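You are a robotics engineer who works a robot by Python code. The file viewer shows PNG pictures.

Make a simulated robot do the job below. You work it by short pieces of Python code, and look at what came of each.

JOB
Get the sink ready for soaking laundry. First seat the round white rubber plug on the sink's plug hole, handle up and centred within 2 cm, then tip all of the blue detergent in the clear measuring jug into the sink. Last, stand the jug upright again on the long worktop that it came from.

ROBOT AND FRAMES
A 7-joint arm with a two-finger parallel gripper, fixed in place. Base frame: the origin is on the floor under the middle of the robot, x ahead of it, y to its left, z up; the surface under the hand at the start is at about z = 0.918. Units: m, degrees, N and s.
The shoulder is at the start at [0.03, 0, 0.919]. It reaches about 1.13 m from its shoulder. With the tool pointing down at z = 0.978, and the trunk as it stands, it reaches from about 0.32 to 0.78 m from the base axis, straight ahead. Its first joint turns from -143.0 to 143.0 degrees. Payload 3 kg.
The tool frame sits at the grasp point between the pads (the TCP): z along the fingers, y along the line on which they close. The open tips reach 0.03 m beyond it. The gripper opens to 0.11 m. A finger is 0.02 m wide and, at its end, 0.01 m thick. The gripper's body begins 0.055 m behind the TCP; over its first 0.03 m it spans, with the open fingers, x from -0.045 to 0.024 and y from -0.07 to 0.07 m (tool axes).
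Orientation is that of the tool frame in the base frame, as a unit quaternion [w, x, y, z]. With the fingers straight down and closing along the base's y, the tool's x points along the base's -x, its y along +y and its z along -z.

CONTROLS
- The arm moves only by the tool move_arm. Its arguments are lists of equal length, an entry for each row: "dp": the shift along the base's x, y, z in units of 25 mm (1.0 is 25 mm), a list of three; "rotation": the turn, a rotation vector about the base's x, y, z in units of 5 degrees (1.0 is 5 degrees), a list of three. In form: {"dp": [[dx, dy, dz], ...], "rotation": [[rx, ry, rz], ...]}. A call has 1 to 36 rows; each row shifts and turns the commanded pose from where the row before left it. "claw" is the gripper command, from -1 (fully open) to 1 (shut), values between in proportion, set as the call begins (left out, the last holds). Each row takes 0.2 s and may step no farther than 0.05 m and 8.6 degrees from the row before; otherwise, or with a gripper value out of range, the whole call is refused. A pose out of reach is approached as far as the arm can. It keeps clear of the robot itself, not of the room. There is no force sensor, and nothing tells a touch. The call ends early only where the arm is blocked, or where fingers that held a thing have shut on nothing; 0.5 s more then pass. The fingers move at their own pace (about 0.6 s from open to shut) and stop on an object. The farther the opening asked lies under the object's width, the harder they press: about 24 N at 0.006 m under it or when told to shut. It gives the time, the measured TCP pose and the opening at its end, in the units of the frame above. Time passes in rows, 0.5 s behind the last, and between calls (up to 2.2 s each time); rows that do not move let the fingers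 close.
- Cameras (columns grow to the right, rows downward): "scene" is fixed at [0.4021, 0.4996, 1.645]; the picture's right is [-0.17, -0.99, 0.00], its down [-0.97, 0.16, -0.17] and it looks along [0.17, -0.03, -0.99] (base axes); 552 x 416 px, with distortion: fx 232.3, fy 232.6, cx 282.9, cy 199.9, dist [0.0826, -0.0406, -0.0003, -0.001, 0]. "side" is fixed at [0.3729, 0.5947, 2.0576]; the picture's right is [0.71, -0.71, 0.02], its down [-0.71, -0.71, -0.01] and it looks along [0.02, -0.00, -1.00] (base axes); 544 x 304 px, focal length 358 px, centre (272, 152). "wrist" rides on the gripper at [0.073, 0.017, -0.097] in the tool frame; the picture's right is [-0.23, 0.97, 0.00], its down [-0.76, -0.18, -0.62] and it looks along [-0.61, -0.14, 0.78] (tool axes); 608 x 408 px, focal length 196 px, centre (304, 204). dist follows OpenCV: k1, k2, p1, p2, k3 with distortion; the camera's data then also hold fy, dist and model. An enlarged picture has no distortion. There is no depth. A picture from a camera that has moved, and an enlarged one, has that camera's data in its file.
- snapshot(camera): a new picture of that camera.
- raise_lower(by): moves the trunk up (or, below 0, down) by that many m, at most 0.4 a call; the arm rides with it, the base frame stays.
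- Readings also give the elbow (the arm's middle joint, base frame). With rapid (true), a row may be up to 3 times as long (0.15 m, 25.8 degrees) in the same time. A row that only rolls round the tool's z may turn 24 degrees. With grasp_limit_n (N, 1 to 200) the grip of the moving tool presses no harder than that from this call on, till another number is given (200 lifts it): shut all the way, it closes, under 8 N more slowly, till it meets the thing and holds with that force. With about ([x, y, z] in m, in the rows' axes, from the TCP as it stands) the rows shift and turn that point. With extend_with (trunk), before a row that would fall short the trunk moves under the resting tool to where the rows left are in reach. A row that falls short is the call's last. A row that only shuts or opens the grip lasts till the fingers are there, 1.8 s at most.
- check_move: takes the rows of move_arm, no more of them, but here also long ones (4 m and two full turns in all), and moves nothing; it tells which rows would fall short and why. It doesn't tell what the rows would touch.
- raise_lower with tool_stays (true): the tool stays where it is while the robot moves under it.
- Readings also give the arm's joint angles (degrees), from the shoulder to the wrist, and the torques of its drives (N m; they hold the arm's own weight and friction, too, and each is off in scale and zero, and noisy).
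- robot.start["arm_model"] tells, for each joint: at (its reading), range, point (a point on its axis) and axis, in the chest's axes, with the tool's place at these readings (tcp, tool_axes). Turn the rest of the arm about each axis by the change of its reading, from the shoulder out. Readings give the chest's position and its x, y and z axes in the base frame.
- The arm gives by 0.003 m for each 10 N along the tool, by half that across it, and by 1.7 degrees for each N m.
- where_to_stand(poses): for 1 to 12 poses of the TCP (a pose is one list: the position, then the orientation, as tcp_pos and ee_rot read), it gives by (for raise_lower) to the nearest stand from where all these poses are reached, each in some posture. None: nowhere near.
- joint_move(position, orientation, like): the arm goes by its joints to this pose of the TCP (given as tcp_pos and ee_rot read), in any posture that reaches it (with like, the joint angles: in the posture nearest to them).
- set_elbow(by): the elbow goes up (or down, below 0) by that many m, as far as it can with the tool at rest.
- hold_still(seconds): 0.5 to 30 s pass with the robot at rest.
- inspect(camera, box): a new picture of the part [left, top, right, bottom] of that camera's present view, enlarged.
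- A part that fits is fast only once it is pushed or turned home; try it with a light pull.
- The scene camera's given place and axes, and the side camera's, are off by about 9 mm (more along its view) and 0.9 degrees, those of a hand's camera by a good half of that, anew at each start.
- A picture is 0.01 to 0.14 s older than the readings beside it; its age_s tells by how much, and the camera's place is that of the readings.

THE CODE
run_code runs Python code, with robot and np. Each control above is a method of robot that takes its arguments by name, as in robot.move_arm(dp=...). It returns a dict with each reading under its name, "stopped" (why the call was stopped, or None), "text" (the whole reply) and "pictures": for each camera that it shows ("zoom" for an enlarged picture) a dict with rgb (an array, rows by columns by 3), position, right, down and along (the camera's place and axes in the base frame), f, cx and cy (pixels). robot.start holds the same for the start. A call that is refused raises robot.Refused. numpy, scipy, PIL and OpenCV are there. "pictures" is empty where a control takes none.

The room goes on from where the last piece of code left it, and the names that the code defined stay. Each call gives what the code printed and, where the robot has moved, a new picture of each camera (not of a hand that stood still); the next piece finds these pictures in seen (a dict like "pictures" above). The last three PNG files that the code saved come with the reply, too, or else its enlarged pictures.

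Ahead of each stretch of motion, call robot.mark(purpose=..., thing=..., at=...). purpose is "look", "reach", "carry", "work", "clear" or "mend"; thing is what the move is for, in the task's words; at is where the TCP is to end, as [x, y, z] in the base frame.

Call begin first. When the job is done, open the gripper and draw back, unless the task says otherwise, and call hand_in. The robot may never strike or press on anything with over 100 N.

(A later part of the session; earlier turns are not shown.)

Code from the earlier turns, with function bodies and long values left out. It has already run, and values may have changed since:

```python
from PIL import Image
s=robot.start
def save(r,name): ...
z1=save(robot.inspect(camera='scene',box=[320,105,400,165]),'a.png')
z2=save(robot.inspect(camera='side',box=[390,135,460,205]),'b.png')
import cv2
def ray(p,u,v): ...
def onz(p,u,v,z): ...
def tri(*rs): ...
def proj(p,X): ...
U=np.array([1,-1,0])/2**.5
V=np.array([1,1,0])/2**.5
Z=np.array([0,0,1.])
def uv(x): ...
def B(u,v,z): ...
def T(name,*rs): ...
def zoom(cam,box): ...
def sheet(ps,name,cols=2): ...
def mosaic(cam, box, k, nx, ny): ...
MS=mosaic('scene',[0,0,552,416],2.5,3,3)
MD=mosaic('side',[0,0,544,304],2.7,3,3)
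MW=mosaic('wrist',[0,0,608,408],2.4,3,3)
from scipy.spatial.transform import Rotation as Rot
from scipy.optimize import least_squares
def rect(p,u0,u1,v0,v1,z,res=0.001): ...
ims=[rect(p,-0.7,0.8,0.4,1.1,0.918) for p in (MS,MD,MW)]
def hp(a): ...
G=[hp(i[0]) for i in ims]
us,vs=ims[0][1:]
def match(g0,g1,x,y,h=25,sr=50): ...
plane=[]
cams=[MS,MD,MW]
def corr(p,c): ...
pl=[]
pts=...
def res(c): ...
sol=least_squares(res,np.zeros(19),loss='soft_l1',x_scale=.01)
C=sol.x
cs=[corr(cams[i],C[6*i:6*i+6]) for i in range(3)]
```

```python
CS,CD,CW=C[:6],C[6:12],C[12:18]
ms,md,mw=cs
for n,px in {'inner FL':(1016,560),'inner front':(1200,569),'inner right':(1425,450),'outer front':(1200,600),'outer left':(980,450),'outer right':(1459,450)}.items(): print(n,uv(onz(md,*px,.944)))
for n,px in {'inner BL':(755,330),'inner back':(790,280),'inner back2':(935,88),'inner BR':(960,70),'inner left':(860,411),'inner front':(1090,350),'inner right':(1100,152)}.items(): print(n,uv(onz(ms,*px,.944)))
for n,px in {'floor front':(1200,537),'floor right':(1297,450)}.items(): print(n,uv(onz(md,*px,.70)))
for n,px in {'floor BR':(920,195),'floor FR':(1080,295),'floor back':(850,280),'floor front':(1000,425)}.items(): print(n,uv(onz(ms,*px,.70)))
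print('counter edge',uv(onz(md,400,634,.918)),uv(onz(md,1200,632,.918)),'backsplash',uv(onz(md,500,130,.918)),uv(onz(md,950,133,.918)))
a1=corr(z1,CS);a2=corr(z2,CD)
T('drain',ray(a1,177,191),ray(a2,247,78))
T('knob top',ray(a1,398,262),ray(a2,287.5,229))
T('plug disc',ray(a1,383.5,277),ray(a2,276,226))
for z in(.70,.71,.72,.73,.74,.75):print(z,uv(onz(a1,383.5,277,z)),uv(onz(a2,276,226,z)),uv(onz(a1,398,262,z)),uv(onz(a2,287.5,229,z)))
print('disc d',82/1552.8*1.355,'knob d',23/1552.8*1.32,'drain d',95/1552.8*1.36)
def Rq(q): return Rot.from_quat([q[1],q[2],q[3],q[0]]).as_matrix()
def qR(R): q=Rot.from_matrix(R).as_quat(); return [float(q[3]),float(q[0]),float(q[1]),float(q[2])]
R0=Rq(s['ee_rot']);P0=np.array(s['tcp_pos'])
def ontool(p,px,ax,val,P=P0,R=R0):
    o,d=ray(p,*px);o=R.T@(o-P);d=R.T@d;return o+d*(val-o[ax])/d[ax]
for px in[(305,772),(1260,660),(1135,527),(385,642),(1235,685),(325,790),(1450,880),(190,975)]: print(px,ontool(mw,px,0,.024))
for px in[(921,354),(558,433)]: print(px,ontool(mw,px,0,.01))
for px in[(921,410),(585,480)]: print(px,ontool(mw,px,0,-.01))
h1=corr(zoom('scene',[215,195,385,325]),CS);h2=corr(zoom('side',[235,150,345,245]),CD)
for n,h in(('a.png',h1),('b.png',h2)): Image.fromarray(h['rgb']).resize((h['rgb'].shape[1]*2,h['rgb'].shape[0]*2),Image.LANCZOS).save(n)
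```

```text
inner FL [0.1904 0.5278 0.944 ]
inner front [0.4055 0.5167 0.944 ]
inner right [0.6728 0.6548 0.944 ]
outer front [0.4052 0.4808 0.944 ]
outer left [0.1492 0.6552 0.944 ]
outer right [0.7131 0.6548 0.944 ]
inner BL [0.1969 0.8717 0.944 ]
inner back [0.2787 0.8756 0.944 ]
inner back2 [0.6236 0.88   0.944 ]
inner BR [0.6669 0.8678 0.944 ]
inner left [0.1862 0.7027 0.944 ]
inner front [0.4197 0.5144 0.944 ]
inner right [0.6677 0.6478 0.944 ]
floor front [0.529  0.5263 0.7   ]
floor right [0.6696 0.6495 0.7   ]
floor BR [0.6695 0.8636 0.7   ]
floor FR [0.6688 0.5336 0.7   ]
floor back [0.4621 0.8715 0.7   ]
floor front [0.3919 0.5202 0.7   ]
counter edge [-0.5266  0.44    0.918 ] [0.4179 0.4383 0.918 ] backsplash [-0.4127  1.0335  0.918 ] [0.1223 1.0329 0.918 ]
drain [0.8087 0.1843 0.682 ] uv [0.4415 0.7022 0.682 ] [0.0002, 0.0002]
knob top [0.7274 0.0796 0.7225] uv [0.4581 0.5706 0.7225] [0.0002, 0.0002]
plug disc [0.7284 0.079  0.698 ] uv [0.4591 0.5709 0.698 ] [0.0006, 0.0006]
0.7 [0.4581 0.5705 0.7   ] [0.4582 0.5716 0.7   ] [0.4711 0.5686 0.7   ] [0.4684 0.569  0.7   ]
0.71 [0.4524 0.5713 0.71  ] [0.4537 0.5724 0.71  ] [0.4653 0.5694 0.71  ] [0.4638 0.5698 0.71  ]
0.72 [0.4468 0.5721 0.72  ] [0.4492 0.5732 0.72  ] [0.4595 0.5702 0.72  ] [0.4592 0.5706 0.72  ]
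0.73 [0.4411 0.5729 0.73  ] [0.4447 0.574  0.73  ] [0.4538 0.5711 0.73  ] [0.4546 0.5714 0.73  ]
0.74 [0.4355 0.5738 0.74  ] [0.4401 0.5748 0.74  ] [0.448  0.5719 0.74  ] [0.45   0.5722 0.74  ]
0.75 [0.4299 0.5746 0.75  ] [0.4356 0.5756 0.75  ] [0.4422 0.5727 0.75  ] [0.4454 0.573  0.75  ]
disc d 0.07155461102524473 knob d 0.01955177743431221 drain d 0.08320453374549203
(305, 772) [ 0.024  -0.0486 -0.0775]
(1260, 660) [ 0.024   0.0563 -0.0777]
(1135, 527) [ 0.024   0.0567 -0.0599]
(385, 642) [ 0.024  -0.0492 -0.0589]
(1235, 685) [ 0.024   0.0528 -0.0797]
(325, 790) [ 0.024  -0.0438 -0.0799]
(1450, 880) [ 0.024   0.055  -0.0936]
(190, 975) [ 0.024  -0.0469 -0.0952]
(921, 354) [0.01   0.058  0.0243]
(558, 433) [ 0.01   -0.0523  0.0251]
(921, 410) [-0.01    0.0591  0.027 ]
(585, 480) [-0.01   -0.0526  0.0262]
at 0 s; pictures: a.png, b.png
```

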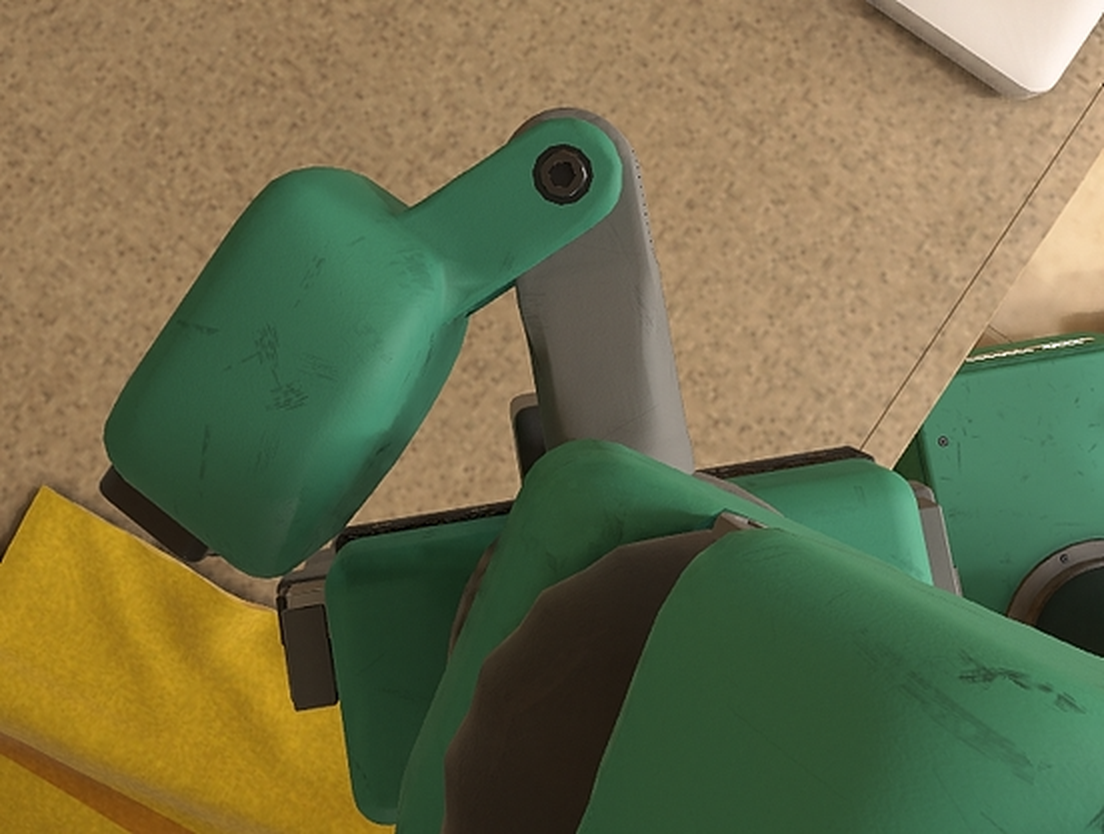

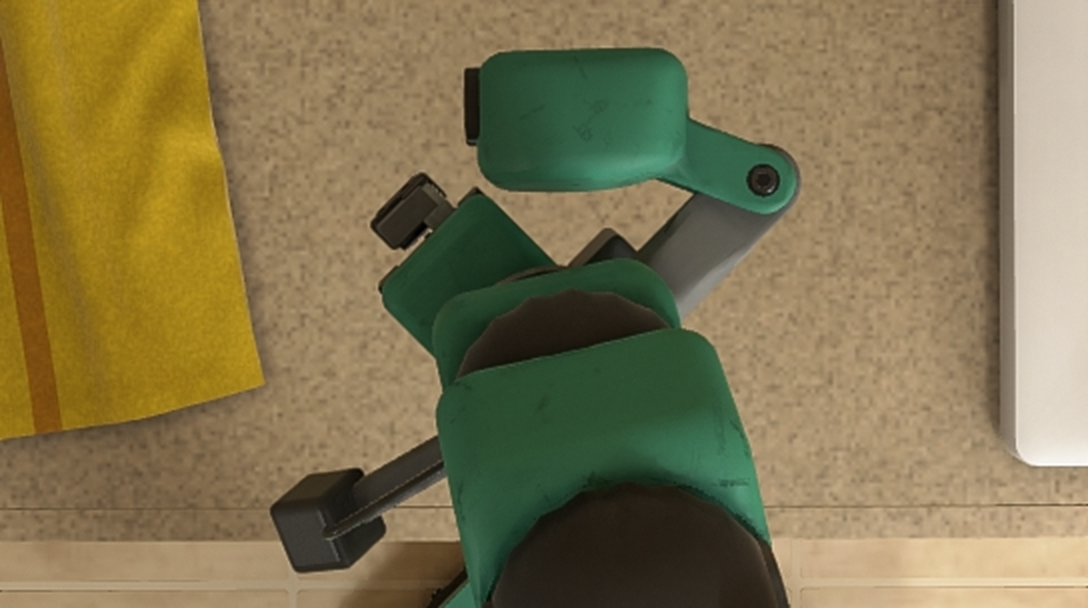

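```python
def TT(n,a,b):
    x,e=tri(ray(h1,a[0]/2,a[1]/2),ray(h2,b[0]/2,b[1]/2));print(n,R0.T@(x-P0),e)
TT('pivot',(563,175),(763,180));TT('lens',(106,470),(466,70));TT('lens2',(200,550),(466,143));TT('junction',(408,208),(689,119));TT('palm corner',(335,565),(478,197));TT('palm c2',(365,818),(385,295));TT('wrist corner',(590,442),(665,270));TT('wrist corner2',(740,532),(705,333))
for px in[(480,50),(685,48),(480,188),(800,180),(465,70)]: print(px,ontool(h2,(px[0]/2,px[1]/2),2,-.145))
for px in[(270,512),(297,572),(385,525),(310,472),(360,470),(345,567)]: print('cam',px,ontool(h2,(px[0]/2,px[1]/2),2,-.11))
def avgzoom(cam,box,n=6):
    ps=[zoom(cam,box) for _ in range(n)];p=dict(ps[0]);p['rgb']=np.mean([q['rgb'] for q in ps],0);return p
def up(p,k):
    q=dict(p);q['rgb']=cv2.resize(np.asarray(p['rgb'],np.float32),None,fx=k,fy=k,interpolation=cv2.INTER_CUBIC);q['f']=p['f']*k;q['cx']=(p['cx']+.5)*k-.5;q['cy']=(p['cy']+.5)*k-.5;return q
def enh(a,g=3):
    a=np.asarray(a,np.float32);m=cv2.GaussianBlur(a,(0,0),25);return np.clip((a-m)*g+m*.5+60,0,255).astype(np.uint8)
j1=up(corr(avgzoom('scene',[155,128,225,200]),CS),2.5);j2=up(corr(avgzoom('side',[262,30,330,85]),CD),3)
Image.fromarray(enh(j1['rgb'])).save('a.png');Image.fromarray(enh(j2['rgb'])).save('b.png')
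```

```text
pivot [-0.0853  0.0053 -0.1512] [0.0002, 0.0002]
lens [-0.0483  0.0894 -0.1267] [0.0009, 0.0009]
lens2 [-0.0328  0.0743 -0.1298] [0.0012, 0.0012]
junction [-0.0846  0.0312 -0.1319] [0.0003, 0.0003]
palm corner [-0.0221  0.0569 -0.093 ] [0.0002, 0.0002]
palm c2 [ 0.0199  0.0567 -0.1048] [0.0002, 0.0002]
wrist corner [-0.0459  0.0098 -0.1705] [0.0005, 0.0005]
wrist corner2 [-0.0406 -0.0005 -0.2277] [0.0006, 0.0006]
(480, 50) [-0.0542  0.0909 -0.145 ]
(685, 48) [-0.0974  0.0483 -0.145 ]
(480, 188) [-0.0253  0.0622 -0.145 ]
(800, 180) [-0.0937 -0.0034 -0.145 ]
(465, 70) [-0.0468  0.0899 -0.145 ]
cam (270, 512) [ 0.0918  0.0353 -0.11  ]
cam (297, 572) [ 0.099   0.0163 -0.11  ]
cam (385, 525) [ 0.0696  0.0072 -0.11  ]
cam (310, 472) [ 0.0744  0.0352 -0.11  ]
cam (360, 470) [ 0.0631  0.0247 -0.11  ]
cam (345, 567) [ 0.0875  0.0069 -0.11  ]
at 0 s; pictures: a.png, b.png
```

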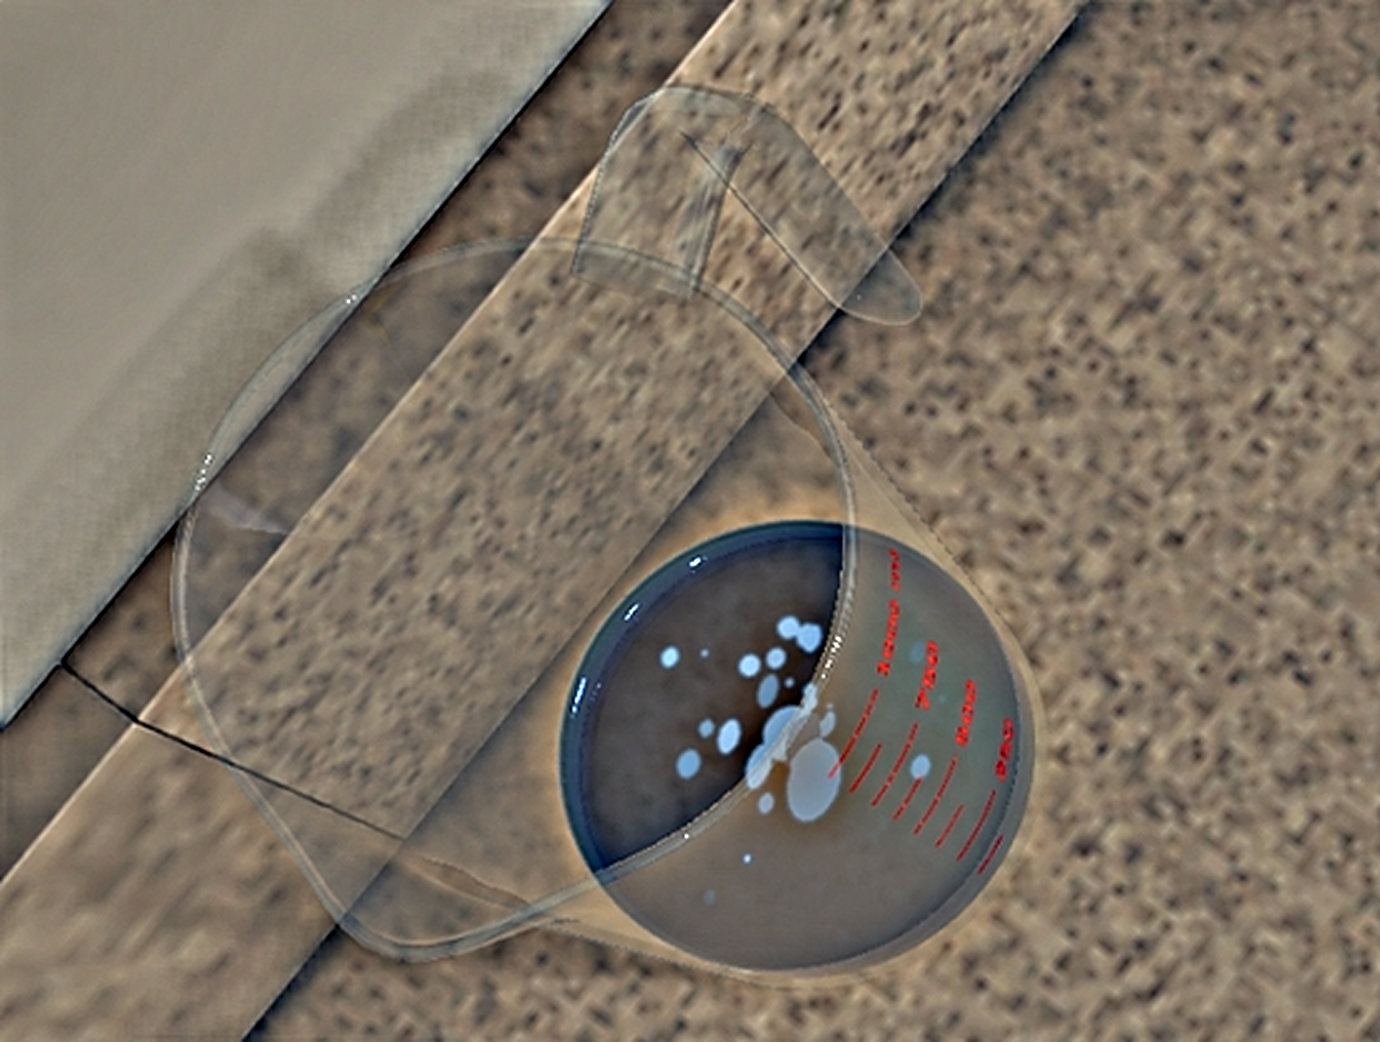

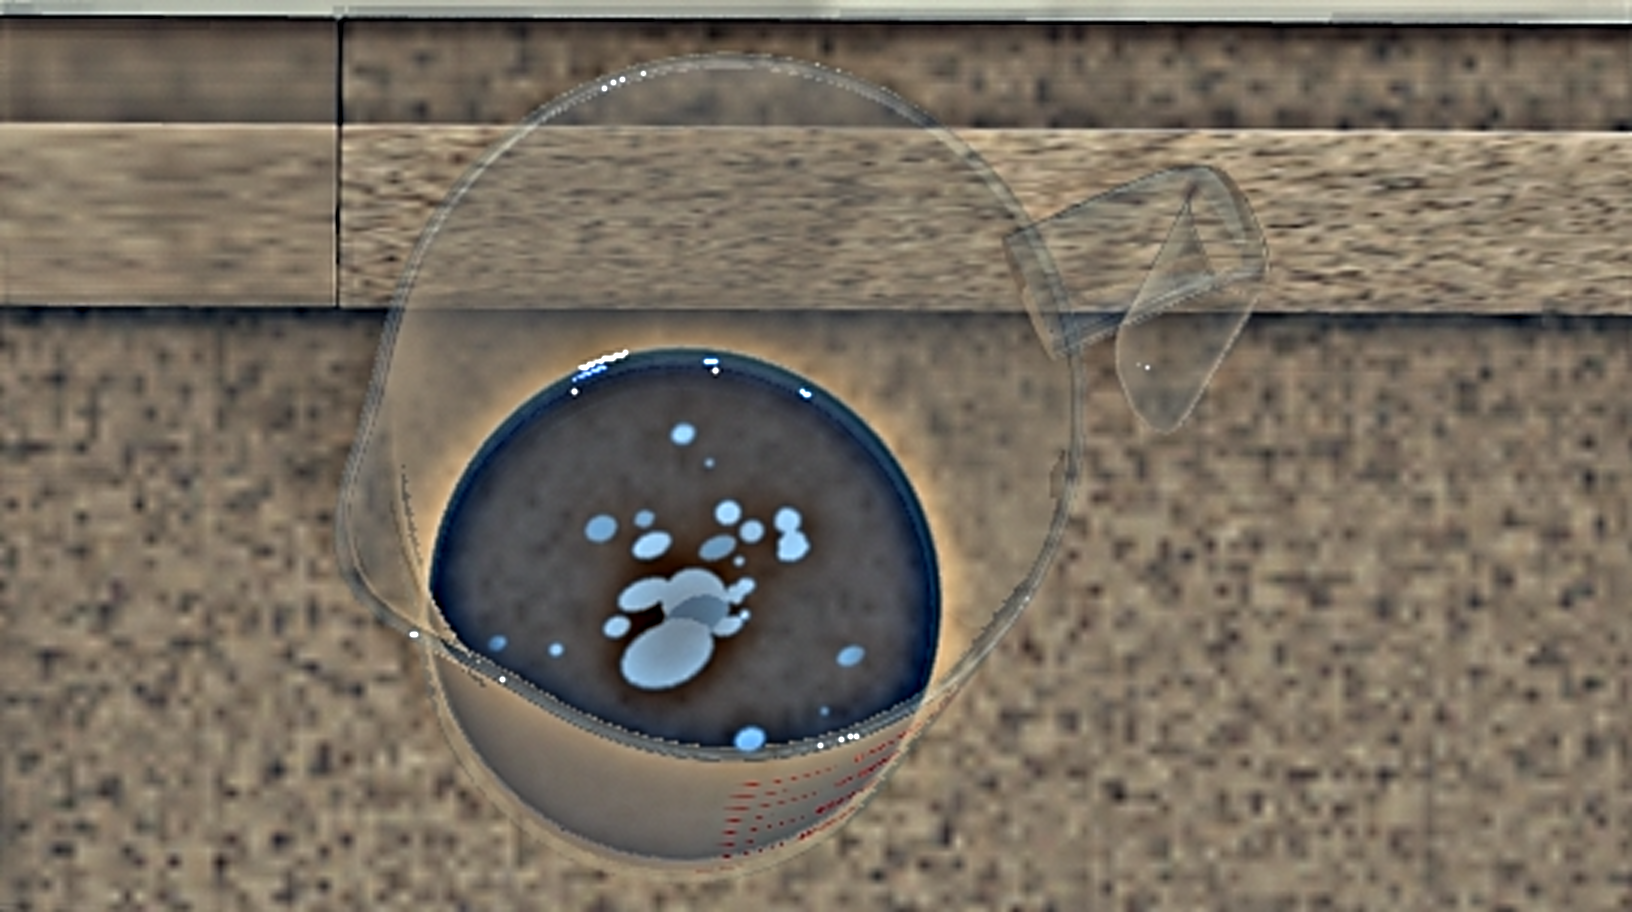

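```python
rim1=[(172,580),(200,470),(350,292),(540,237),(700,285),(800,365),(858,540),(835,665),(760,790)]
rim2=[(730,53),(520,122),(415,250),(940,125),(1030,222),(1083,420),(1030,603),(925,703),(730,760)]
liq1=[(560,760),(600,620),(700,543),(820,520),(610,885)]
liq2=[(690,347),(520,412),(430,590),(860,415),(940,600)]
bot1=[(1042,720),(1000,890),(900,968),(820,985)]
bot2=[(680,883),(520,825),(800,845)]
def cres(x):
    r=[]
    for p,l in((j1,rim1),(j2,rim2)):
        for px in l: r.append(np.linalg.norm(uv(onz(p,*px,x[2]))[:2]-x[:2])-x[3])
    for p,l in((j1,liq1),(j2,liq2)):
        for px in l: r.append(np.linalg.norm(uv(onz(p,*px,x[4]))[:2]-x[:2])-x[5])
    for p,l in((j1,bot1),(j2,bot2)):
        for px in l: r.append(np.linalg.norm(uv(onz(p,*px,.92))[:2]-x[:2])-x[6])
    return np.array(r)*1000
so=least_squares(cres,[-.08,.96,1.06,.06,.93,.05,.05]);print(so.x,np.round(so.fun,1))
T('spout',ray(j1,400,960),ray(j2,342,565))
T('h root a',ray(j1,573,272),ray(j2,1003,238))
T('h root b',ray(j1,692,297),ray(j2,1056,358))
T('h tip',ray(j1,912,318),ray(j2,1163,431))
T('h bend a',ray(j1,665,88),ray(j2,1210,168))
T('h bend b',ray(j1,745,125),ray(j2,1266,265))
T('h inner a',ray(j1,682,132),ray(j2,1192,195))
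T('bubble',ray(j1,670,657),ray(j2,683,433));T('bubble',ray(j1,920,766),ray(j2,750,739))
for z in(1.04,1.05,1.06,1.07):
  print(z,[uv(onz(j2,*px,z))[:2] for px in[(1003,238),(1056,350),(1160,175),(1220,280),(1225,178),(1268,260)]])
  print(z,[uv(onz(j1,*px,z))[:2] for px in[(573,272),(685,290),(610,145),(720,160),(665,88),(745,125)]])
```

```text
[-0.0849  0.9725  1.0618  0.0601  0.9364  0.0482  0.0503] [ 0.7 -0.1  0.1  0.  -1.4 -0.3 -0.1  0.   1.   0.4  0.2 -0.3  0.  -0.
 -0.3  0.4 -0.2 -0.2 -0.5  0.5 -0.3  0.2 -1.2  0.3 -0.7  0.2  0.8  0.7
 -0.2  0.9  0.6 -0.3  0.4 -0.2 -1.1]
spout [0.5623 0.7764 1.056 ] uv [-0.1514  0.9466  1.056 ] [0.0007, 0.0007]
h root a [0.684  0.7371 1.0521] uv [-0.0375  1.0049  1.0521] [0.0, 0.0]
h root b [0.6758 0.7161 1.0522] uv [-0.0285  0.9842  1.0522] [0.0, 0.0]
h tip [0.7084 0.7047 0.9569] uv [0.0026 0.9992 0.9569] [0.0011, 0.0011]
h bend a [0.7223 0.7218 1.0403] uv [0.0004 1.0212 1.0403] [0.0005, 0.0005]
h bend b [0.7127 0.7043 1.0457] uv [0.006  1.002  1.0457] [0.0027, 0.0027]
h inner a [0.7194 0.7226 1.0301] uv [-0.0023  1.0196  1.0301] [0.0005, 0.0005]
bubble [0.6504 0.7708 0.9343] uv [-0.0851  1.005   0.9343] [0.0002, 0.0002]
bubble [0.6178 0.7203 0.9351] uv [-0.0724  0.9462  0.9351] [0.0002, 0.0002]
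1.04 [array([-0.0361,  1.0088]), array([-0.027 ,  0.9893]), array([-0.0088,  1.0199]), array([0.0016, 1.0017]), array([0.0025, 1.0195]), array([0.0099, 1.0052])]
1.04 [array([-0.0368,  1.0123]), array([-0.0274,  0.9932]), array([-0.0137,  1.0227]), array([-0.004 ,  1.0041]), array([0.0009, 1.0215]), array([0.004 , 1.0047])]
1.05 [array([-0.0373,  1.0055]), array([-0.0283,  0.9863]), array([-0.0103,  1.0166]), array([-0.    ,  0.9985]), array([0.0009, 1.0161]), array([0.0083, 1.002 ])]
1.05 [array([-0.0374,  1.0062]), array([-0.0281,  0.9874]), array([-0.0147,  1.0164]), array([-0.0051,  0.9981]), array([-0.0003,  1.0152]), array([0.0028, 0.9987])]
1.06 [array([-0.0385,  1.0023]), array([-0.0295,  0.9832]), array([-0.0117,  1.0132]), array([-0.0016,  0.9953]), array([-0.0007,  1.0128]), array([0.0066, 0.9988])]
1.06 [array([-0.0379,  1.    ]), array([-0.0288,  0.9816]), array([-0.0156,  1.01  ]), array([-0.0062,  0.9921]), array([-0.0014,  1.0089]), array([0.0015, 0.9927])]
1.07 [array([-0.0397,  0.9991]), array([-0.0308,  0.9802]), array([-0.0132,  1.0099]), array([-0.0031,  0.9922]), array([-0.0022,  1.0095]), array([0.005 , 0.9956])]
1.07 [array([-0.0385,  0.9939]), array([-0.0295,  0.9757]), array([-0.0165,  1.0037]), array([-0.0073,  0.9861]), array([-0.0026,  1.0026]), array([0.0003, 0.9866])]
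at 0 s; pictures: none, as the robot has not moved
```

```python
def dirv(a): a=np.radians(a); return np.cos(a)*U+np.sin(a)*V
def Rside(yaw,pitch):
    p=np.radians(pitch);z=dirv(yaw)*np.cos(p)-Z*np.sin(p);y=dirv(yaw-90);return np.stack([np.cross(y,z),y,z],1)
def rows_to(P,R,poses):
    dp=[];ro=[]
    for p,r in poses:
        dp.append(((p-P)/.025).tolist());ro.append((np.degrees(Rot.from_matrix(r@R.T).as_rotvec())/5).tolist());P,R=p,r
    return dict(dp=dp,rotation=ro)
H=B(-.085,.9725,0)+dirv(22.5)*.093
for pit in(10,20,30,40):
    R=Rside(112.5,pit);p=H+Z*1.005-R[:,2]*.012
    print(pit,uv(p),robot.where_to_stand(poses=[list(p)+qR(R)])['text'])
    print(robot.check_move(**rows_to(P0,R0,[(p,R)])))
```

```text
10 [0.0054 0.9972 1.0071] by: 0.1
{'stopped': None, 'text': 'every row is in reach', 'every row is in reach': '', 'pictures': {}}
20 [0.0052 0.9977 1.0091] by: None
{'stopped': None, 'text': "would fall short: row 1 (row 1: the arm can't take that pose from this posture; short by 0.006 m and 2.0 degrees; no clear posture reaches the last pose from here; it does with the tool turned by [14.0, -6.0, 0.0] degrees about the base axes; with extend_with the robot looks for a place from which the rows are in reach)", 'would fall short': "row 1 (row 1: the arm can't take that pose from this posture; short by 0.006 m and 2.0 degrees; no clear posture reaches the last pose from here; it does with the tool turned by [14.0, -6.0, 0.0] degrees about the base axes; with extend_with the robot looks for a place from which the rows are in reach)", 'pictures': {}}
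30 [0.0049 0.9985 1.011 ] by: None
{'stopped': None, 'text': "would fall short: row 1 (row 1: the arm can't take that pose from this posture; short by 0.055 m and 14.0 degrees; no clear posture reaches the last pose from here; it does with the tool turned by [14.0, -6.0, 0.0] degrees about the base axes; with extend_with the robot looks for a place from which the rows are in reach)", 'would fall short': "row 1 (row 1: the arm can't take that pose from this posture; short by 0.055 m and 14.0 degrees; no clear posture reaches the last pose from here; it does with the tool turned by [14.0, -6.0, 0.0] degrees about the base axes; with extend_with the robot looks for a place from which the rows are in reach)", 'pictures': {}}
40 [0.0044 0.9996 1.0127] by: None
{'stopped': None, 'text': "would fall short: row 1 (row 1: the arm can't take that pose from this posture; short by 0.149 m and 36.0 degrees; no clear posture reaches the last pose from here; it does with the tool turned by [28.0, -12.0, 0.0] degrees about the base axes; with extend_with the robot looks for a place from which the rows are in reach)", 'would fall short': "row 1 (row 1: the arm can't take that pose from this posture; short by 0.149 m and 36.0 degrees; no clear posture reaches the last pose from here; it does with the tool turned by [28.0, -12.0, 0.0] degrees about the base axes; with extend_with the robot looks for a place from which the rows are in reach)", 'pictures': {}}
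at 0 s; pictures: scene, wrist, side
```

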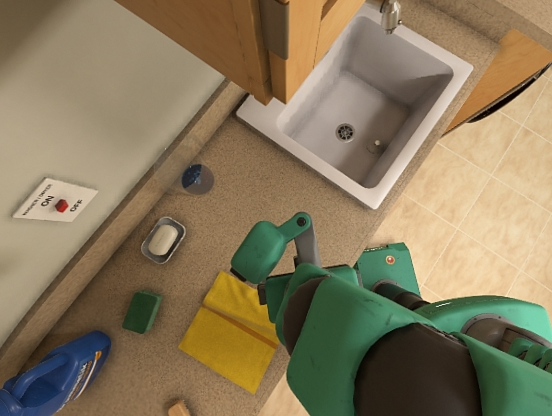

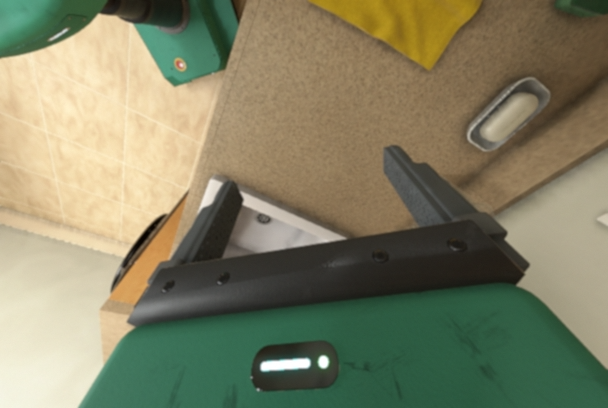

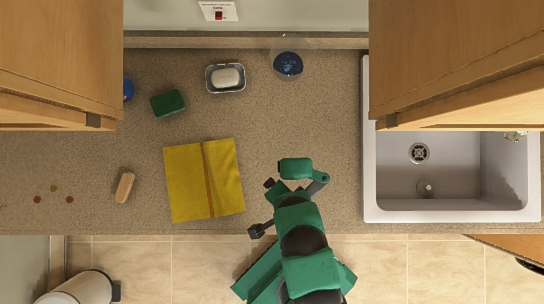

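```python
def rx(a):c,s_=np.cos(a),np.sin(a);return np.array([[1,0,0],[0,c,-s_],[0,s_,c]])
def ry(a):c,s_=np.cos(a),np.sin(a);return np.array([[c,0,s_],[0,1,0],[-s_,0,c]])
def rz(a):c,s_=np.cos(a),np.sin(a);return np.array([[c,-s_,0],[s_,c,0],[0,0,1]])
def fk(q,ch=1.0028):
    q=np.radians(q);d=.072
    p=np.array([.03,0,ch+.0003]);R=rz(-q[0]);P=[p]
    for M,l in [(ry(q[1]),d)]*3+[(rx(q[2]),d)]*2+[(ry(q[3]),d)]*4+[(rz(q[4]),.063),(ry(q[5]),d),(ry(q[5]),d),(ry(q[5]),.06),(rz(q[6]),.135)]:
        R=R@M;p=p+R[:,2]*l;P.append(p)
    return p,R,np.array(P)
q0=np.array(s['arm_model']['at']);LIM=np.array(s['arm_model']['range'])
p,R,P=fk(q0);print(p,P0,R,P[8],s['elbow'])
def ik(p,R,qi,ch=1.0028,w=.002):
    def f(q):
        a,b,_=fk(q,ch);return np.r_[(a-p)*1000,Rot.from_matrix(b@R.T).as_rotvec()*200,w*(q-qi)*np.array([1,3,2,4,1,3,1])]
    so=least_squares(f,np.clip(qi,LIM[:,0]+.01,LIM[:,1]-.01),bounds=(LIM[:,0],LIM[:,1]),max_nfev=60)
    return so.x,np.linalg.norm(so.fun[:6])
def boxpts(x,y,z,n=4):
    return np.array(np.meshgrid(np.linspace(*x,n),np.linspace(*y,n),np.linspace(*z,n))).reshape(3,-1).T
def handpts(w):
    d={}
    d['body']=np.vstack([boxpts((-.024,.024),(-.058,.058),(-.11,-.055),5),boxpts((-.012,.012),(-w/2-.016,w/2+.016),(-.08,-.05),2)])
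    d['root']=boxpts((-.045,-.024),(-.015,.022),(-.11,-.06),3)
    d['link']=np.array([[x,y,z] for x,zs in((-.05,(-.075,-.12)),(-.075,(-.095,-.155)),(-.097,(-.115,-.155))) for z in zs for y in(-.01,.018)])
    d['block']=np.array([[x,y,z] for x,y in[(-.054,.093),(-.099,.048),(-.024,.062),(-.07,.022),(-.045,.092),(-.03,.076)] for z in(-.1,-.157)])
    sp=np.array([[a,b,c] for a in(-1,0,1) for b in(-1,0,1) for c in(-1,0,1) if (a,b,c)!=(0,0,0)],float);sp/=np.linalg.norm(sp,axis=1)[:,None]
    d['cam']=np.array([.081,.02,-.108])+.021*sp
    return d
def sdbox(X,lo,hi):
    lo=np.array(lo);hi=np.array(hi);q=np.abs(X-(lo+hi)/2)-(hi-lo)/2
    return np.linalg.norm(np.maximum(q,0),axis=1)+np.minimum(q.max(1),0)
ENV={'front':([.15,.48,.3],[.713,.522,.944]),'left':([.15,.48,.3],[.19,1.0,.944]),'right':([.667,.48,.3],[.713,1,.944]),'back':([.15,.87,.3],[.713,1,.944]),'floor':([.15,.48,.3],[.713,1,.70]),
'counterL':([-1.5,.438,0],[.16,1.06,.918]),'counterF':([0,.438,0],[.9,.49,.918]),'splash':([-1.5,1.034,.9],[1,1.1,1.018]),'wall':([-1.5,1.053,0],[1,1.2,2.5]),
'cab':([.04,.73,1.378],[1,1.1,2.3]),'cabL':([-1.5,.73,1.378],[-.41,1.1,2.3]),'tap':([.42,.715,1.07],[.53,1.0,1.25])}
M_uv=np.stack([U,V,Z])
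def clear(p,R,w,q=None,ch=1.0028):
    out={}
    for n,h in handpts(w).items():
        X=(h@R.T+p)@M_uv.T
        out[n]=min((float(sdbox(X,*b).min()),e) for e,b in ENV.items())
    if q is not None:
        P=fk(q,ch)[2];P=np.vstack([P[:-1],P[-2]+R[:,2]*.01])
        X=np.vstack([np.linspace(P[i],P[i+1],4) for i in range(len(P)-1)])@M_uv.T
        out['arm']=min((float(sdbox(X,*b).min())-.045,e) for e,b in ENV.items())
    return out
def Rlean(a,l):
    l=np.radians(l);z=-Z*np.cos(l)-dirv(a)*np.sin(l);y=dirv(a-90);return np.stack([np.cross(y,z),y,z],1)
def fm(c): return ' '.join(f'{k}:{v[0]*1000:.0f}({v[1]})' for k,v in c.items())
K=B(.459,.571,.715);D=B(.436,.702,.715)
for l in(15,20,25,30):
    for a in(110,125,140,155,170):
        R=Rlean(a,l);p=K-R[:,2]*.018;q,e=ik(p,R,np.array([-10,28,0,8,0,25,90.]))
        print('G',l,a,np.round(q),round(e,1),fm(clear(p,R,.045,q)))
    for a in(170,185,200,215):
        R=Rlean(a,l);p=D-R[:,2]*.018;q,e=ik(p,R,np.array([-20,28,0,8,0,25,40.]))
        print('  D',l,a,np.round(q),round(e,1),fm(clear(p,R,.045,q)))
```

```text
[0.3373 0.4824 1.2399] [0.3368 0.4821 1.2386] [[-1.     -0.0001  0.0002]
 [-0.0001  1.      0.0001]
 [-0.0002  0.0001 -1.    ]] [0.2103 0.2822 1.4508] [0.2094, 0.2818, 1.4506]
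G 15 110 [-16.  30.   3.   4. -12.  28. 127.] 0.0 body:25(front) root:22(front) link:-10(front) block:4(front) cam:95(floor) arm:39(front)
G 15 125 [-14.  28.   1.   7. -15.  25. 117.] 0.0 body:12(front) root:21(front) link:-5(front) block:23(front) cam:95(floor) arm:34(front)
G 15 140 [-12.  27.  -1.   9. -16.  22. 105.] 0.0 body:2(front) root:23(front) link:3(front) block:42(front) cam:95(floor) arm:28(front)
G 15 155 [ -9.  26.  -3.  11. -17.  19.  94.] 0.0 body:-5(front) root:26(front) link:15(front) block:53(front) cam:94(front) arm:20(front)
G 15 170 [ -6.  25.  -5.  13. -16.  16.  81.] 0.0 body:-9(front) root:30(front) link:29(front) block:64(front) cam:67(front) arm:7(front)
  D 15 170 [-18.  36.  -1.  -5. -15.  30.  74.] 5.0 body:78(floor) root:97(floor) link:118(floor) block:77(back) cam:95(floor) arm:8(front)
  D 15 185 [-20.  33.   1.  -0. -13.  25.  60.] 0.0 body:78(floor) root:97(floor) link:118(floor) block:73(back) cam:95(floor) arm:42(front)
  D 15 200 [-19.  31.   1.   3. -11.  21.  46.] 0.0 body:78(floor) root:97(floor) link:118(floor) block:73(back) cam:95(floor) arm:56(front)
  D 15 215 [-16.  30.  -0.   5.  -8.  19.  30.] 0.0 body:78(floor) root:97(floor) link:118(floor) block:79(back) cam:95(floor) arm:58(front)
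G 20 110 [-15.  32.   1.   1. -15.  31. 129.] 0.0 body:31(front) root:29(front) link:3(front) block:16(front) cam:86(floor) arm:48(front)
G 20 125 [-15.  29.   1.   5. -19.  27. 119.] 0.0 body:18(front) root:28(front) link:6(front) block:33(front) cam:86(floor) arm:44(front)
G 20 140 [-13.  28.  -1.   9. -21.  23. 109.] 0.0 body:6(front) root:27(front) link:12(front) block:50(front) cam:86(floor) arm:35(front)
G 20 155 [ -9.  26.  -4.  11. -22.  19. 100.] 0.0 body:-3(front) root:29(front) link:21(front) block:58(front) cam:86(floor) arm:25(front)
G 20 170 [ -6.  25.  -7.  14. -22.  15.  89.] 0.0 body:-8(front) root:32(front) link:31(front) block:66(front) cam:69(front) arm:9(front)
  D 20 170 [-20.  36.  -1.  -5. -20.  29.  76.] 1.8 body:75(floor) root:97(floor) link:119(floor) block:74(back) cam:86(floor) arm:3(front)
  D 20 185 [-23.  31.   2.   3. -18.  22.  65.] 0.0 body:75(floor) root:97(floor) link:119(floor) block:74(back) cam:86(floor) arm:51(front)
  D 20 200 [-20.  29.   1.   6. -17.  18.  51.] 0.0 body:75(floor) root:97(floor) link:119(floor) block:77(back) cam:86(floor) arm:59(front)
  D 20 215 [-16.  28.  -0.   8. -13.  15.  35.] 0.0 body:75(floor) root:97(floor) link:119(floor) block:86(back) cam:86(floor) arm:55(front)
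G 25 110 [-14.  36.  -1.  -6. -21.  37. 126.] 0.6 body:38(front) root:37(front) link:16(front) block:28(front) cam:75(floor) arm:4(front)
G 25 125 [-17.  31.   1.   3. -22.  29. 120.] 0.0 body:23(front) root:34(front) link:17(front) block:44(front) cam:75(floor) arm:52(front)
G 25 140 [-15.  28.  -1.   8. -26.  24. 113.] 0.0 body:10(front) root:32(front) link:21(front) block:57(front) cam:75(floor) arm:43(front)
G 25 155 [-10.  26.  -5.  11. -28.  19. 105.] 0.0 body:0(front) root:32(front) link:27(front) block:63(front) cam:75(floor) arm:30(front)
G 25 170 [ -5.  25.  -9.  14. -28.  15.  97.] 0.0 body:-7(front) root:33(front) link:34(front) block:68(front) cam:70(front) arm:11(front)
  D 25 170 [-23.  35.  -0.  -3. -25.  28.  80.] 0.0 body:71(floor) root:96(floor) link:120(floor) block:72(back) cam:75(floor) arm:10(front)
  D 25 185 [-26.  30.   3.   5. -25.  20.  71.] 0.0 body:71(floor) root:96(floor) link:120(floor) block:75(back) cam:75(floor) arm:54(front)
  D 25 200 [-22.  28.   2.   8. -25.  15.  59.] 0.0 body:71(floor) root:96(floor) link:120(floor) block:81(back) cam:75(floor) arm:56(front)
  D 25 215 [-17.  27.  -1.  11. -20.  12.  42.] 0.0 body:71(floor) root:96(floor) link:120(floor) block:92(back) cam:75(floor) arm:45(front)
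G 30 110 [-15.  36.  -1.  -6. -25.  37. 126.] 9.9 body:44(front) root:44(front) link:29(front) block:40(front) cam:63(floor) arm:-1(front)
G 30 125 [-18.  32.   0.   1. -26.  31. 120.] 0.0 body:29(front) root:40(front) link:29(front) block:55(front) cam:63(floor) arm:37(front)
G 30 140 [-16.  29.  -2.   7. -30.  25. 115.] 0.0 body:15(front) root:38(front) link:30(front) block:65(front) cam:63(floor) arm:50(front)
G 30 155 [-10.  27.  -6.  11. -33.  20. 111.] 0.0 body:3(front) root:35(front) link:33(front) block:68(front) cam:63(floor) arm:34(front)
G 30 170 [ -3.  25. -12.  14. -34.  16. 105.] 0.0 body:-5(front) root:34(front) link:36(front) block:70(front) cam:63(floor) arm:12(front)
  D 30 170 [-26.  34.   1.  -2. -30.  26.  84.] 0.0 body:66(floor) root:95(floor) link:121(floor) block:69(back) cam:63(floor) arm:15(front)
  D 30 185 [-28.  30.   3.   6. -32.  18.  78.] 0.0 body:66(floor) root:95(floor) link:121(floor) block:76(back) cam:63(floor) arm:46(left)
  D 30 200 [-22.  28.   1.  10. -35.  13.  69.] 0.0 body:66(floor) root:95(floor) link:121(floor) block:85(back) cam:63(floor) arm:50(front)
  D 30 215 [-15.  27.  -3.  13. -31.   9.  55.] 0.0 body:66(floor) root:95(floor) link:121(floor) block:99(back) cam:63(floor) arm:33(front)
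at 0 s; pictures: none, as the robot has not moved
```

```python
from scipy.interpolate import PchipInterpolator, CubicSpline
from scipy.spatial.transform import RotationSpline
def path(wps,vmax=.04,wmax=7.5,ease=(True,True),n=None):
    P=np.array([w[0] for w in wps]);Rs=Rot.from_matrix([w[1] for w in wps])
    d=[max(np.linalg.norm(P[i+1]-P[i])/vmax,np.degrees((Rs[i+1]*Rs[i].inv()).magnitude())/wmax,1e-3) for i in range(len(P)-1)]
    t=np.r_[0,np.cumsum(d)];fp=PchipInterpolator(t,P@M_uv.T);fr=RotationSpline(t,Rs)
    tt=np.linspace(0,t[-1],600);pp=fp(tt);rr=fr(tt)
    ds=np.maximum(np.linalg.norm(np.diff(pp,axis=0),axis=1)/vmax,np.degrees((rr[1:]*rr[:-1].inv()).magnitude())/wmax);S=np.r_[0,np.cumsum(ds)]
    for N in range(2,200):
        w=np.ones(N)
        for i,k in enumerate((.35,.7)):
            if ease[0]: w[i]=min(w[i],k)
            if ease[1]: w[-1-i]=min(w[-1-i],k)
        if (n is None and w.sum()>=S[-1]) or N==n: break
    ti=np.interp(np.cumsum(w)/w.sum()*S[-1],S,tt)
    return [(fp(x)@M_uv,fr(x).as_matrix()) for x in ti]
last=s
def cur(): return np.array(last['tcp_pos']),Rq(last['ee_rot'])
CMD=cur()
def sim(poses,w,show=True,q=None,ch=None):
    q=np.array(last['joint angles']) if q is None else q;ch=last['chest position'][2] if ch is None else ch
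    for i,(p,R) in enumerate(poses):
        q,e=ik(p,R,q,ch)
        if show: print(i,np.round(uv(p),3),np.round(q),round(e,1),fm(clear(p,R,w,q,ch)))
    return q
def chk(poses): print(robot.check_move(**rows_to(*CMD,poses))['text'])
def go(poses,**kw):
    global last,CMD
    r=robot.move_arm(**rows_to(*CMD,poses),**kw);last=r;CMD=poses[-1];print(r['text'])
    p,R=cur();print('uv',uv(p),'err mm',uv(p-CMD[0])*1000,'deg',np.degrees(Rot.from_matrix(R@CMD[1].T).as_rotvec()))
    return r
RG=Rlean(123,27)
pa=path([CMD,(B(.2,.565,1.075),Rlean(160,12)),(B(.37,.585,.96),Rlean(131,24)),(B(.425,.59,.85),RG)])
sim(pa,.06);chk(pa)
sim(path([pa[-1],(K-RG[:,2]*.018,RG)]),.05,q=sim(pa,.06,False))
```

```text
0 [-0.091  0.578  1.233] [-48.  11.  -5.   8.   8.  37.  59.] 0.0 body:180(cab) root:159(cab) link:104(cab) block:105(cab) cam:263(cab) arm:157(cab)
1 [-0.068  0.575  1.222] [-46.  11.  -5.  10.   7.  36.  61.] 0.0 body:165(cab) root:149(cab) link:94(cab) block:85(cab) cam:250(cab) arm:147(cab)
2 [-0.035  0.572  1.206] [-44.  10.  -5.  12.   7.  34.  64.] 0.0 body:145(cab) root:142(cab) link:96(cab) block:72(cab) cam:233(cab) arm:135(cab)
3 [-0.003  0.569  1.19 ] [-41.   9.  -5.  13.   6.  33.  68.] 0.0 body:136(cab) root:146(cab) link:110(cab) block:75(cab) cam:217(cab) arm:127(cab)
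4 [0.029 0.568 1.173] [-38.   9.  -5.  15.   5.  31.  72.] 0.0 body:139(cab) root:159(cab) link:127(cab) block:75(cab) cam:202(cab) arm:122(cab)
5 [0.061 0.566 1.156] [-36.   9.  -6.  16.   5.  30.  76.] 0.0 body:152(cab) root:174(cab) link:143(cab) block:89(cab) cam:192(cab) arm:123(cab)
6 [0.093 0.566 1.138] [-33.   9.  -6.  16.   4.  29.  80.] 0.0 body:166(cab) root:189(cab) link:161(cab) block:105(cab) cam:190(cab) arm:126(cab)
7 [0.125 0.565 1.119] [-30.   9.  -6.  17.   3.  28.  85.] 0.0 body:182(cab) root:204(cab) link:178(cab) block:121(cab) cam:193(cab) arm:130(cab)
8 [0.158 0.565 1.1  ] [-27.  10.  -7.  17.   2.  27.  90.] 0.0 body:198(cab) root:219(left) link:193(cab) block:139(cab) cam:203(cab) arm:135(cab)
9 [0.19  0.565 1.081] [-24.  11.  -7.  17.   0.  27.  95.] 0.0 body:183(left) root:200(left) link:207(cab) block:157(cab) cam:211(left) arm:138(cab)
10 [0.223 0.566 1.062] [-22.  12.  -7.  16.  -1.  27. 100.] 0.0 body:163(left) root:183(front) link:203(front) block:152(tap) cam:183(left) arm:137(cab)
11 [0.256 0.569 1.043] [-19.  13.  -8.  15.  -4.  27. 105.] 0.0 body:146(front) root:166(front) link:187(front) block:124(tap) cam:161(left) arm:132(cab)
12 [0.289 0.573 1.024] [-17.  15.  -7.  14.  -7.  28. 109.] 0.0 body:128(front) root:150(front) link:170(front) block:99(tap) cam:140(left) arm:131(cab)
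13 [0.32  0.578 1.004] [-16.  17.  -7.  12. -10.  29. 113.] 0.0 body:111(tap) root:132(front) link:152(tap) block:76(tap) cam:125(left) arm:126(tap)
14 [0.35  0.582 0.981] [-15.  19.  -6.  10. -13.  31. 117.] 0.0 body:85(tap) root:114(front) link:132(front) block:57(tap) cam:120(left) arm:98(tap)
15 [0.375 0.586 0.953] [-14.  21.  -6.   8. -16.  32. 119.] 0.0 body:65(tap) root:92(front) link:108(front) block:52(tap) cam:101(tap) arm:73(tap)
16 [0.395 0.587 0.922] [-14.  23.  -5.   7. -18.  32. 121.] 0.0 body:49(front) root:68(front) link:83(front) block:49(tap) cam:99(tap) arm:52(tap)
17 [0.412 0.589 0.887] [-14.  25.  -4.   6. -20.  32. 122.] 0.0 body:36(front) root:50(front) link:61(front) block:54(tap) cam:117(tap) arm:36(tap)
18 [0.421 0.59  0.863] [-14.  26.  -4.   4. -21.  33. 122.] 0.0 body:38(front) root:48(front) link:54(front) block:68(tap) cam:137(tap) arm:33(tap)
19 [0.425 0.59  0.85 ] [-14.  27.  -3.   4. -22.  33. 123.] 0.0 body:39(front) root:49(front) link:49(front) block:71(front) cam:147(back) arm:36(tap)
every row is in reach
0 [0.428 0.589 0.837] [-14.  28.  -3.   4. -22.  32. 123.] 0.0 body:38(front) root:48(front) link:43(front) block:63(front) cam:149(back) arm:39(tap)
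1 [0.435 0.586 0.81 ] [-14.  28.  -3.   4. -22.  32. 123.] 0.0 body:35(front) root:45(front) link:32(front) block:54(front) cam:149(floor) arm:48(tap)
2 [0.445 0.582 0.771] [-13.  30.  -3.   3. -23.  31. 123.] 0.0 body:31(front) root:41(front) link:26(front) block:50(front) cam:111(floor) arm:61(tap)
3 [0.451 0.579 0.744] [-13.  31.  -3.   2. -23.  31. 123.] 0.0 body:29(front) root:38(front) link:23(front) block:47(front) cam:84(floor) arm:56(front)
4 [0.455 0.578 0.731] [-13.  32.  -3.   2. -24.  31. 122.] 0.0 body:27(front) root:37(front) link:22(front) block:46(front) cam:71(floor) arm:43(front)
at 0 s; pictures: scene, wrist, side
```

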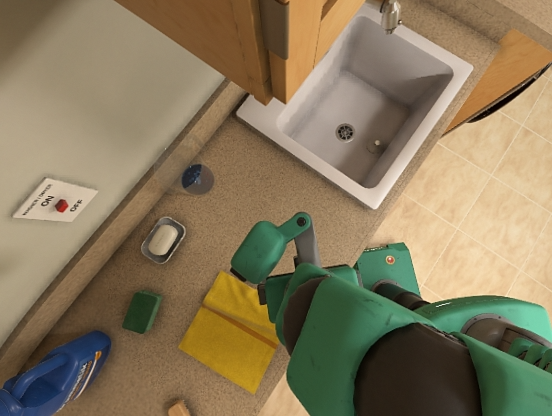

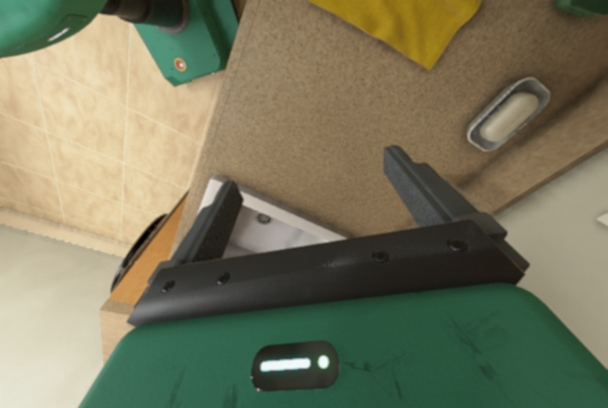

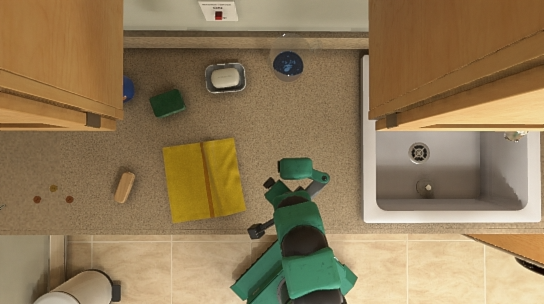

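```python
pa=path([CMD,(B(.2,.565,1.075),Rlean(160,12)),(B(.35,.58,.98),Rlean(132,23)),(B(.395,.587,.92),Rlean(125,26))])
robot.mark(purpose='reach',thing='round white rubber plug',at=(K-RG[:,2]*.018).tolist())
r=go(pa,claw=0.1)
W1=corr(mosaic('wrist',[0,0,608,408],2.4,3,3),CW);Image.fromarray(W1['rgb']).save('a.png');W1['P'],W1['R']=cur()
```

```text
t: 4.7
tcp_pos: [0.6951, 0.1365, 0.9211]
ee_rot: [0.145, 0.745, 0.628, -0.172]
width: 0.0496
joint angles: [-8.7, 23.7, -8.6, 5.6, -16.2, 33.5, 123.2]
joint torques: [0.59, -23.9, 1.61, -3.73, -1.1, 0.18, -0.05]
elbow: [0.4964, 0.1655, 1.2145]
joints allow a turn about the tool's z of: [50.0, -290.0]
trunk travel left (down, up): [-0.297, 0.193]
chest position: [0.0007, 0.0001, 1.0028]
chest axes: [[1.0, 0.0002, -0.0007], [-0.0002, 1.0, 0.0], [0.0007, 0.0, 1.0]]
uv [0.395  0.588  0.9211] err mm [-0.0102  1.03    1.1   ] deg [-0.0015 -0.0008  0.2589]
at 5 s; pictures: scene, wrist, side, a.png
```

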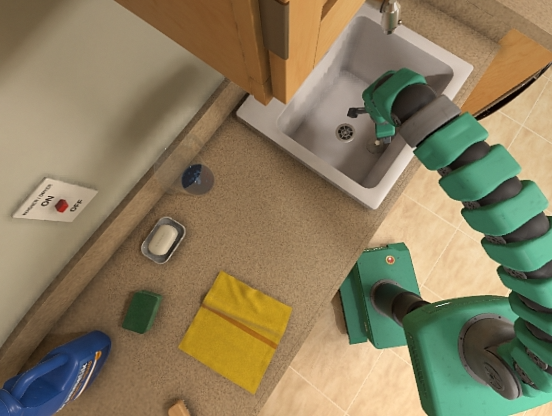

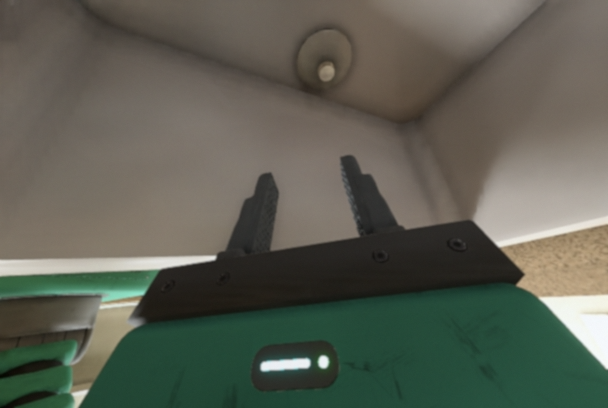

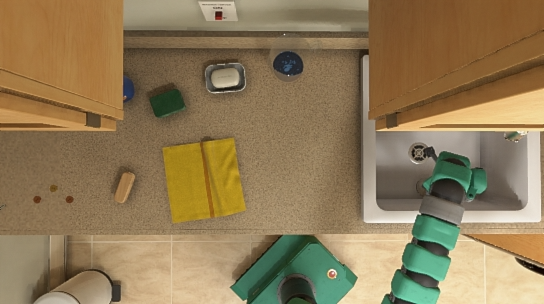

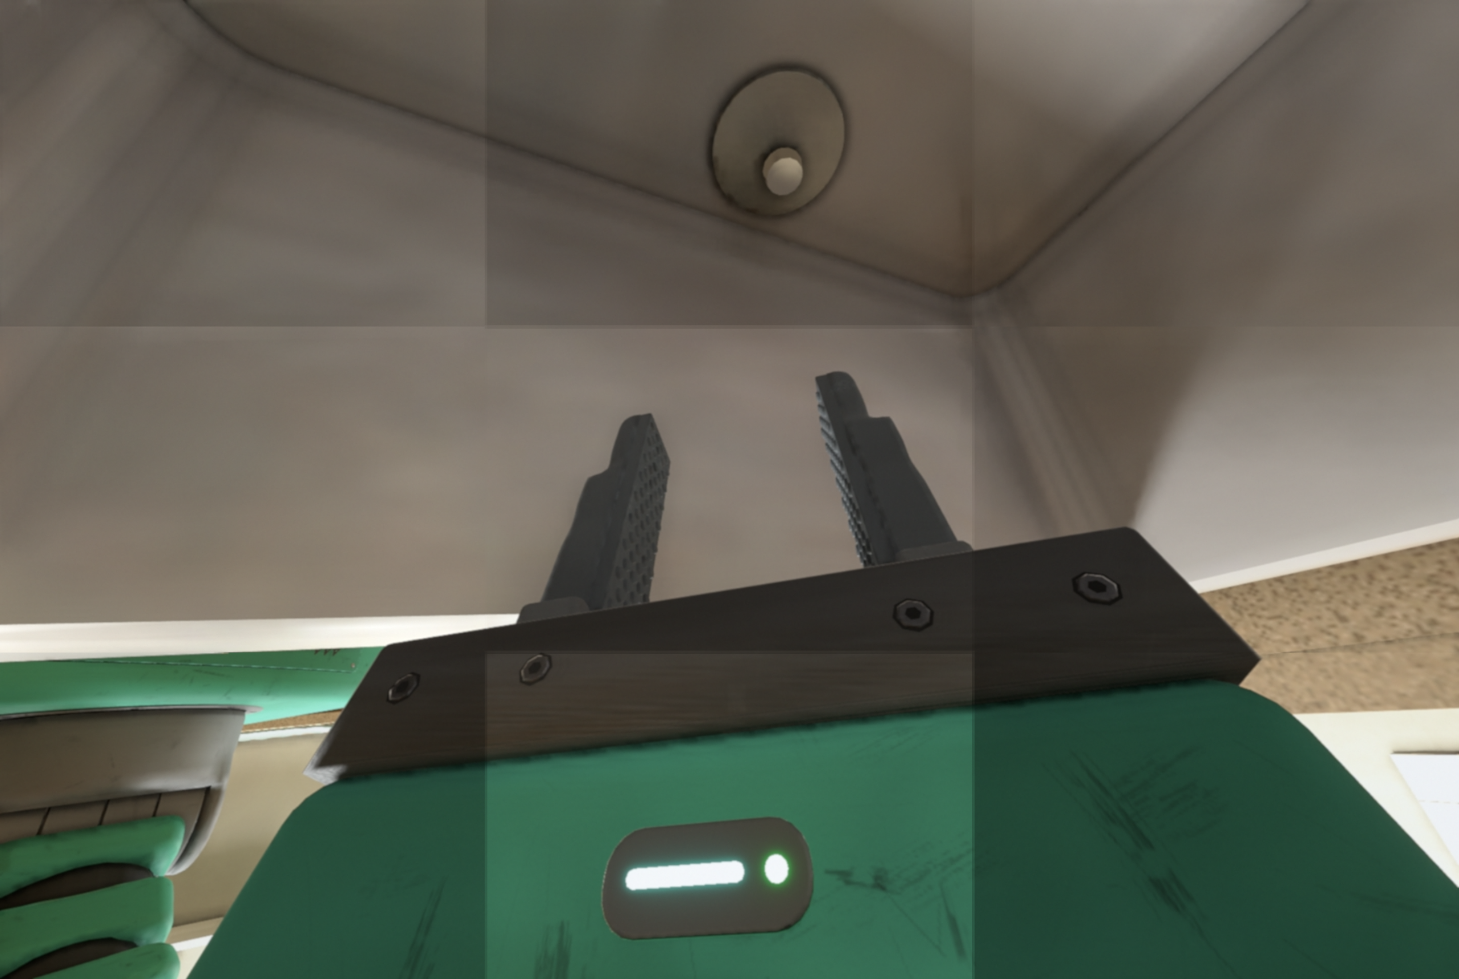

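```python
w1=up(corr(avgzoom('wrist',[275,20,375,100],3),CW),2);Image.fromarray(enh(w1['rgb'],2)).save('a.png')
T('knob top',ray(a1,398,262),ray(a2,287.5,229),ray(W1,784,176))
T('plug disc',ray(a1,383.5,277),ray(a2,276,226),ray(W1,779,142))
print(fk(np.array(last['joint angles']))[0],last['tcp_pos'])
for px in[(651,413),(816,377)]: print(px,ontool(W1,px,0,.01,*cur()),ontool(W1,px,2,.03,*cur()))
print(ontool(W1,(670,462),0,-.01,*cur()),ontool(W1,(670,462),2,.03,*cur()))
for px in[(300,75),(600,176),(900,282),(1200,105)]: print(uv(onz(W1,*px,.70)))
b1=up(corr(zoom('side',[380,110,544,304]),CD),3);Image.fromarray(np.clip(b1['rgb'],0,255).astype(np.uint8)).save('b.png')
b2=up(corr(zoom('scene',[330,0,552,300]),CS),2.5)
im=np.clip(b2['rgb'],0,255).astype(np.uint8).copy()
p,R=cur()
for n,h in handpts(.05).items():
    for x in proj(b2,h@R.T+p): cv2.circle(im,tuple(int(v) for v in x),1,(255,0,0),-1)
for x in proj(b2,fk(np.array(last['joint angles']))[2]): cv2.circle(im,tuple(int(v) for v in x),3,(255,255,0),-1)
Image.fromarray(im).save('c.png')
```

```text
knob top [0.726  0.0814 0.7268] uv [0.4558 0.571  0.7268] [0.0002, 0.0004, 0.0002]
plug disc [0.7285 0.079  0.6959] uv [0.4593 0.571  0.6959] [0.0012, 0.0008, 0.0017]
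[0.6943 0.1363 0.9224] [0.6951, 0.1365, 0.9211]
(651, 413) [ 0.01   -0.0233  0.0258] [ 0.0079 -0.0246  0.03  ]
(816, 377) [0.01   0.0273 0.0255] [0.0077 0.0276 0.03  ]
[-0.01   -0.0239  0.0275] [-0.0117 -0.0247  0.03  ]
[0.2364 0.5232 0.7   ]
[0.3682 0.5233 0.7   ]
[0.5897 0.52   0.7   ]
[0.6736 0.6723 0.7   ]
at 5 s; pictures: a.png, b.png, c.png
```

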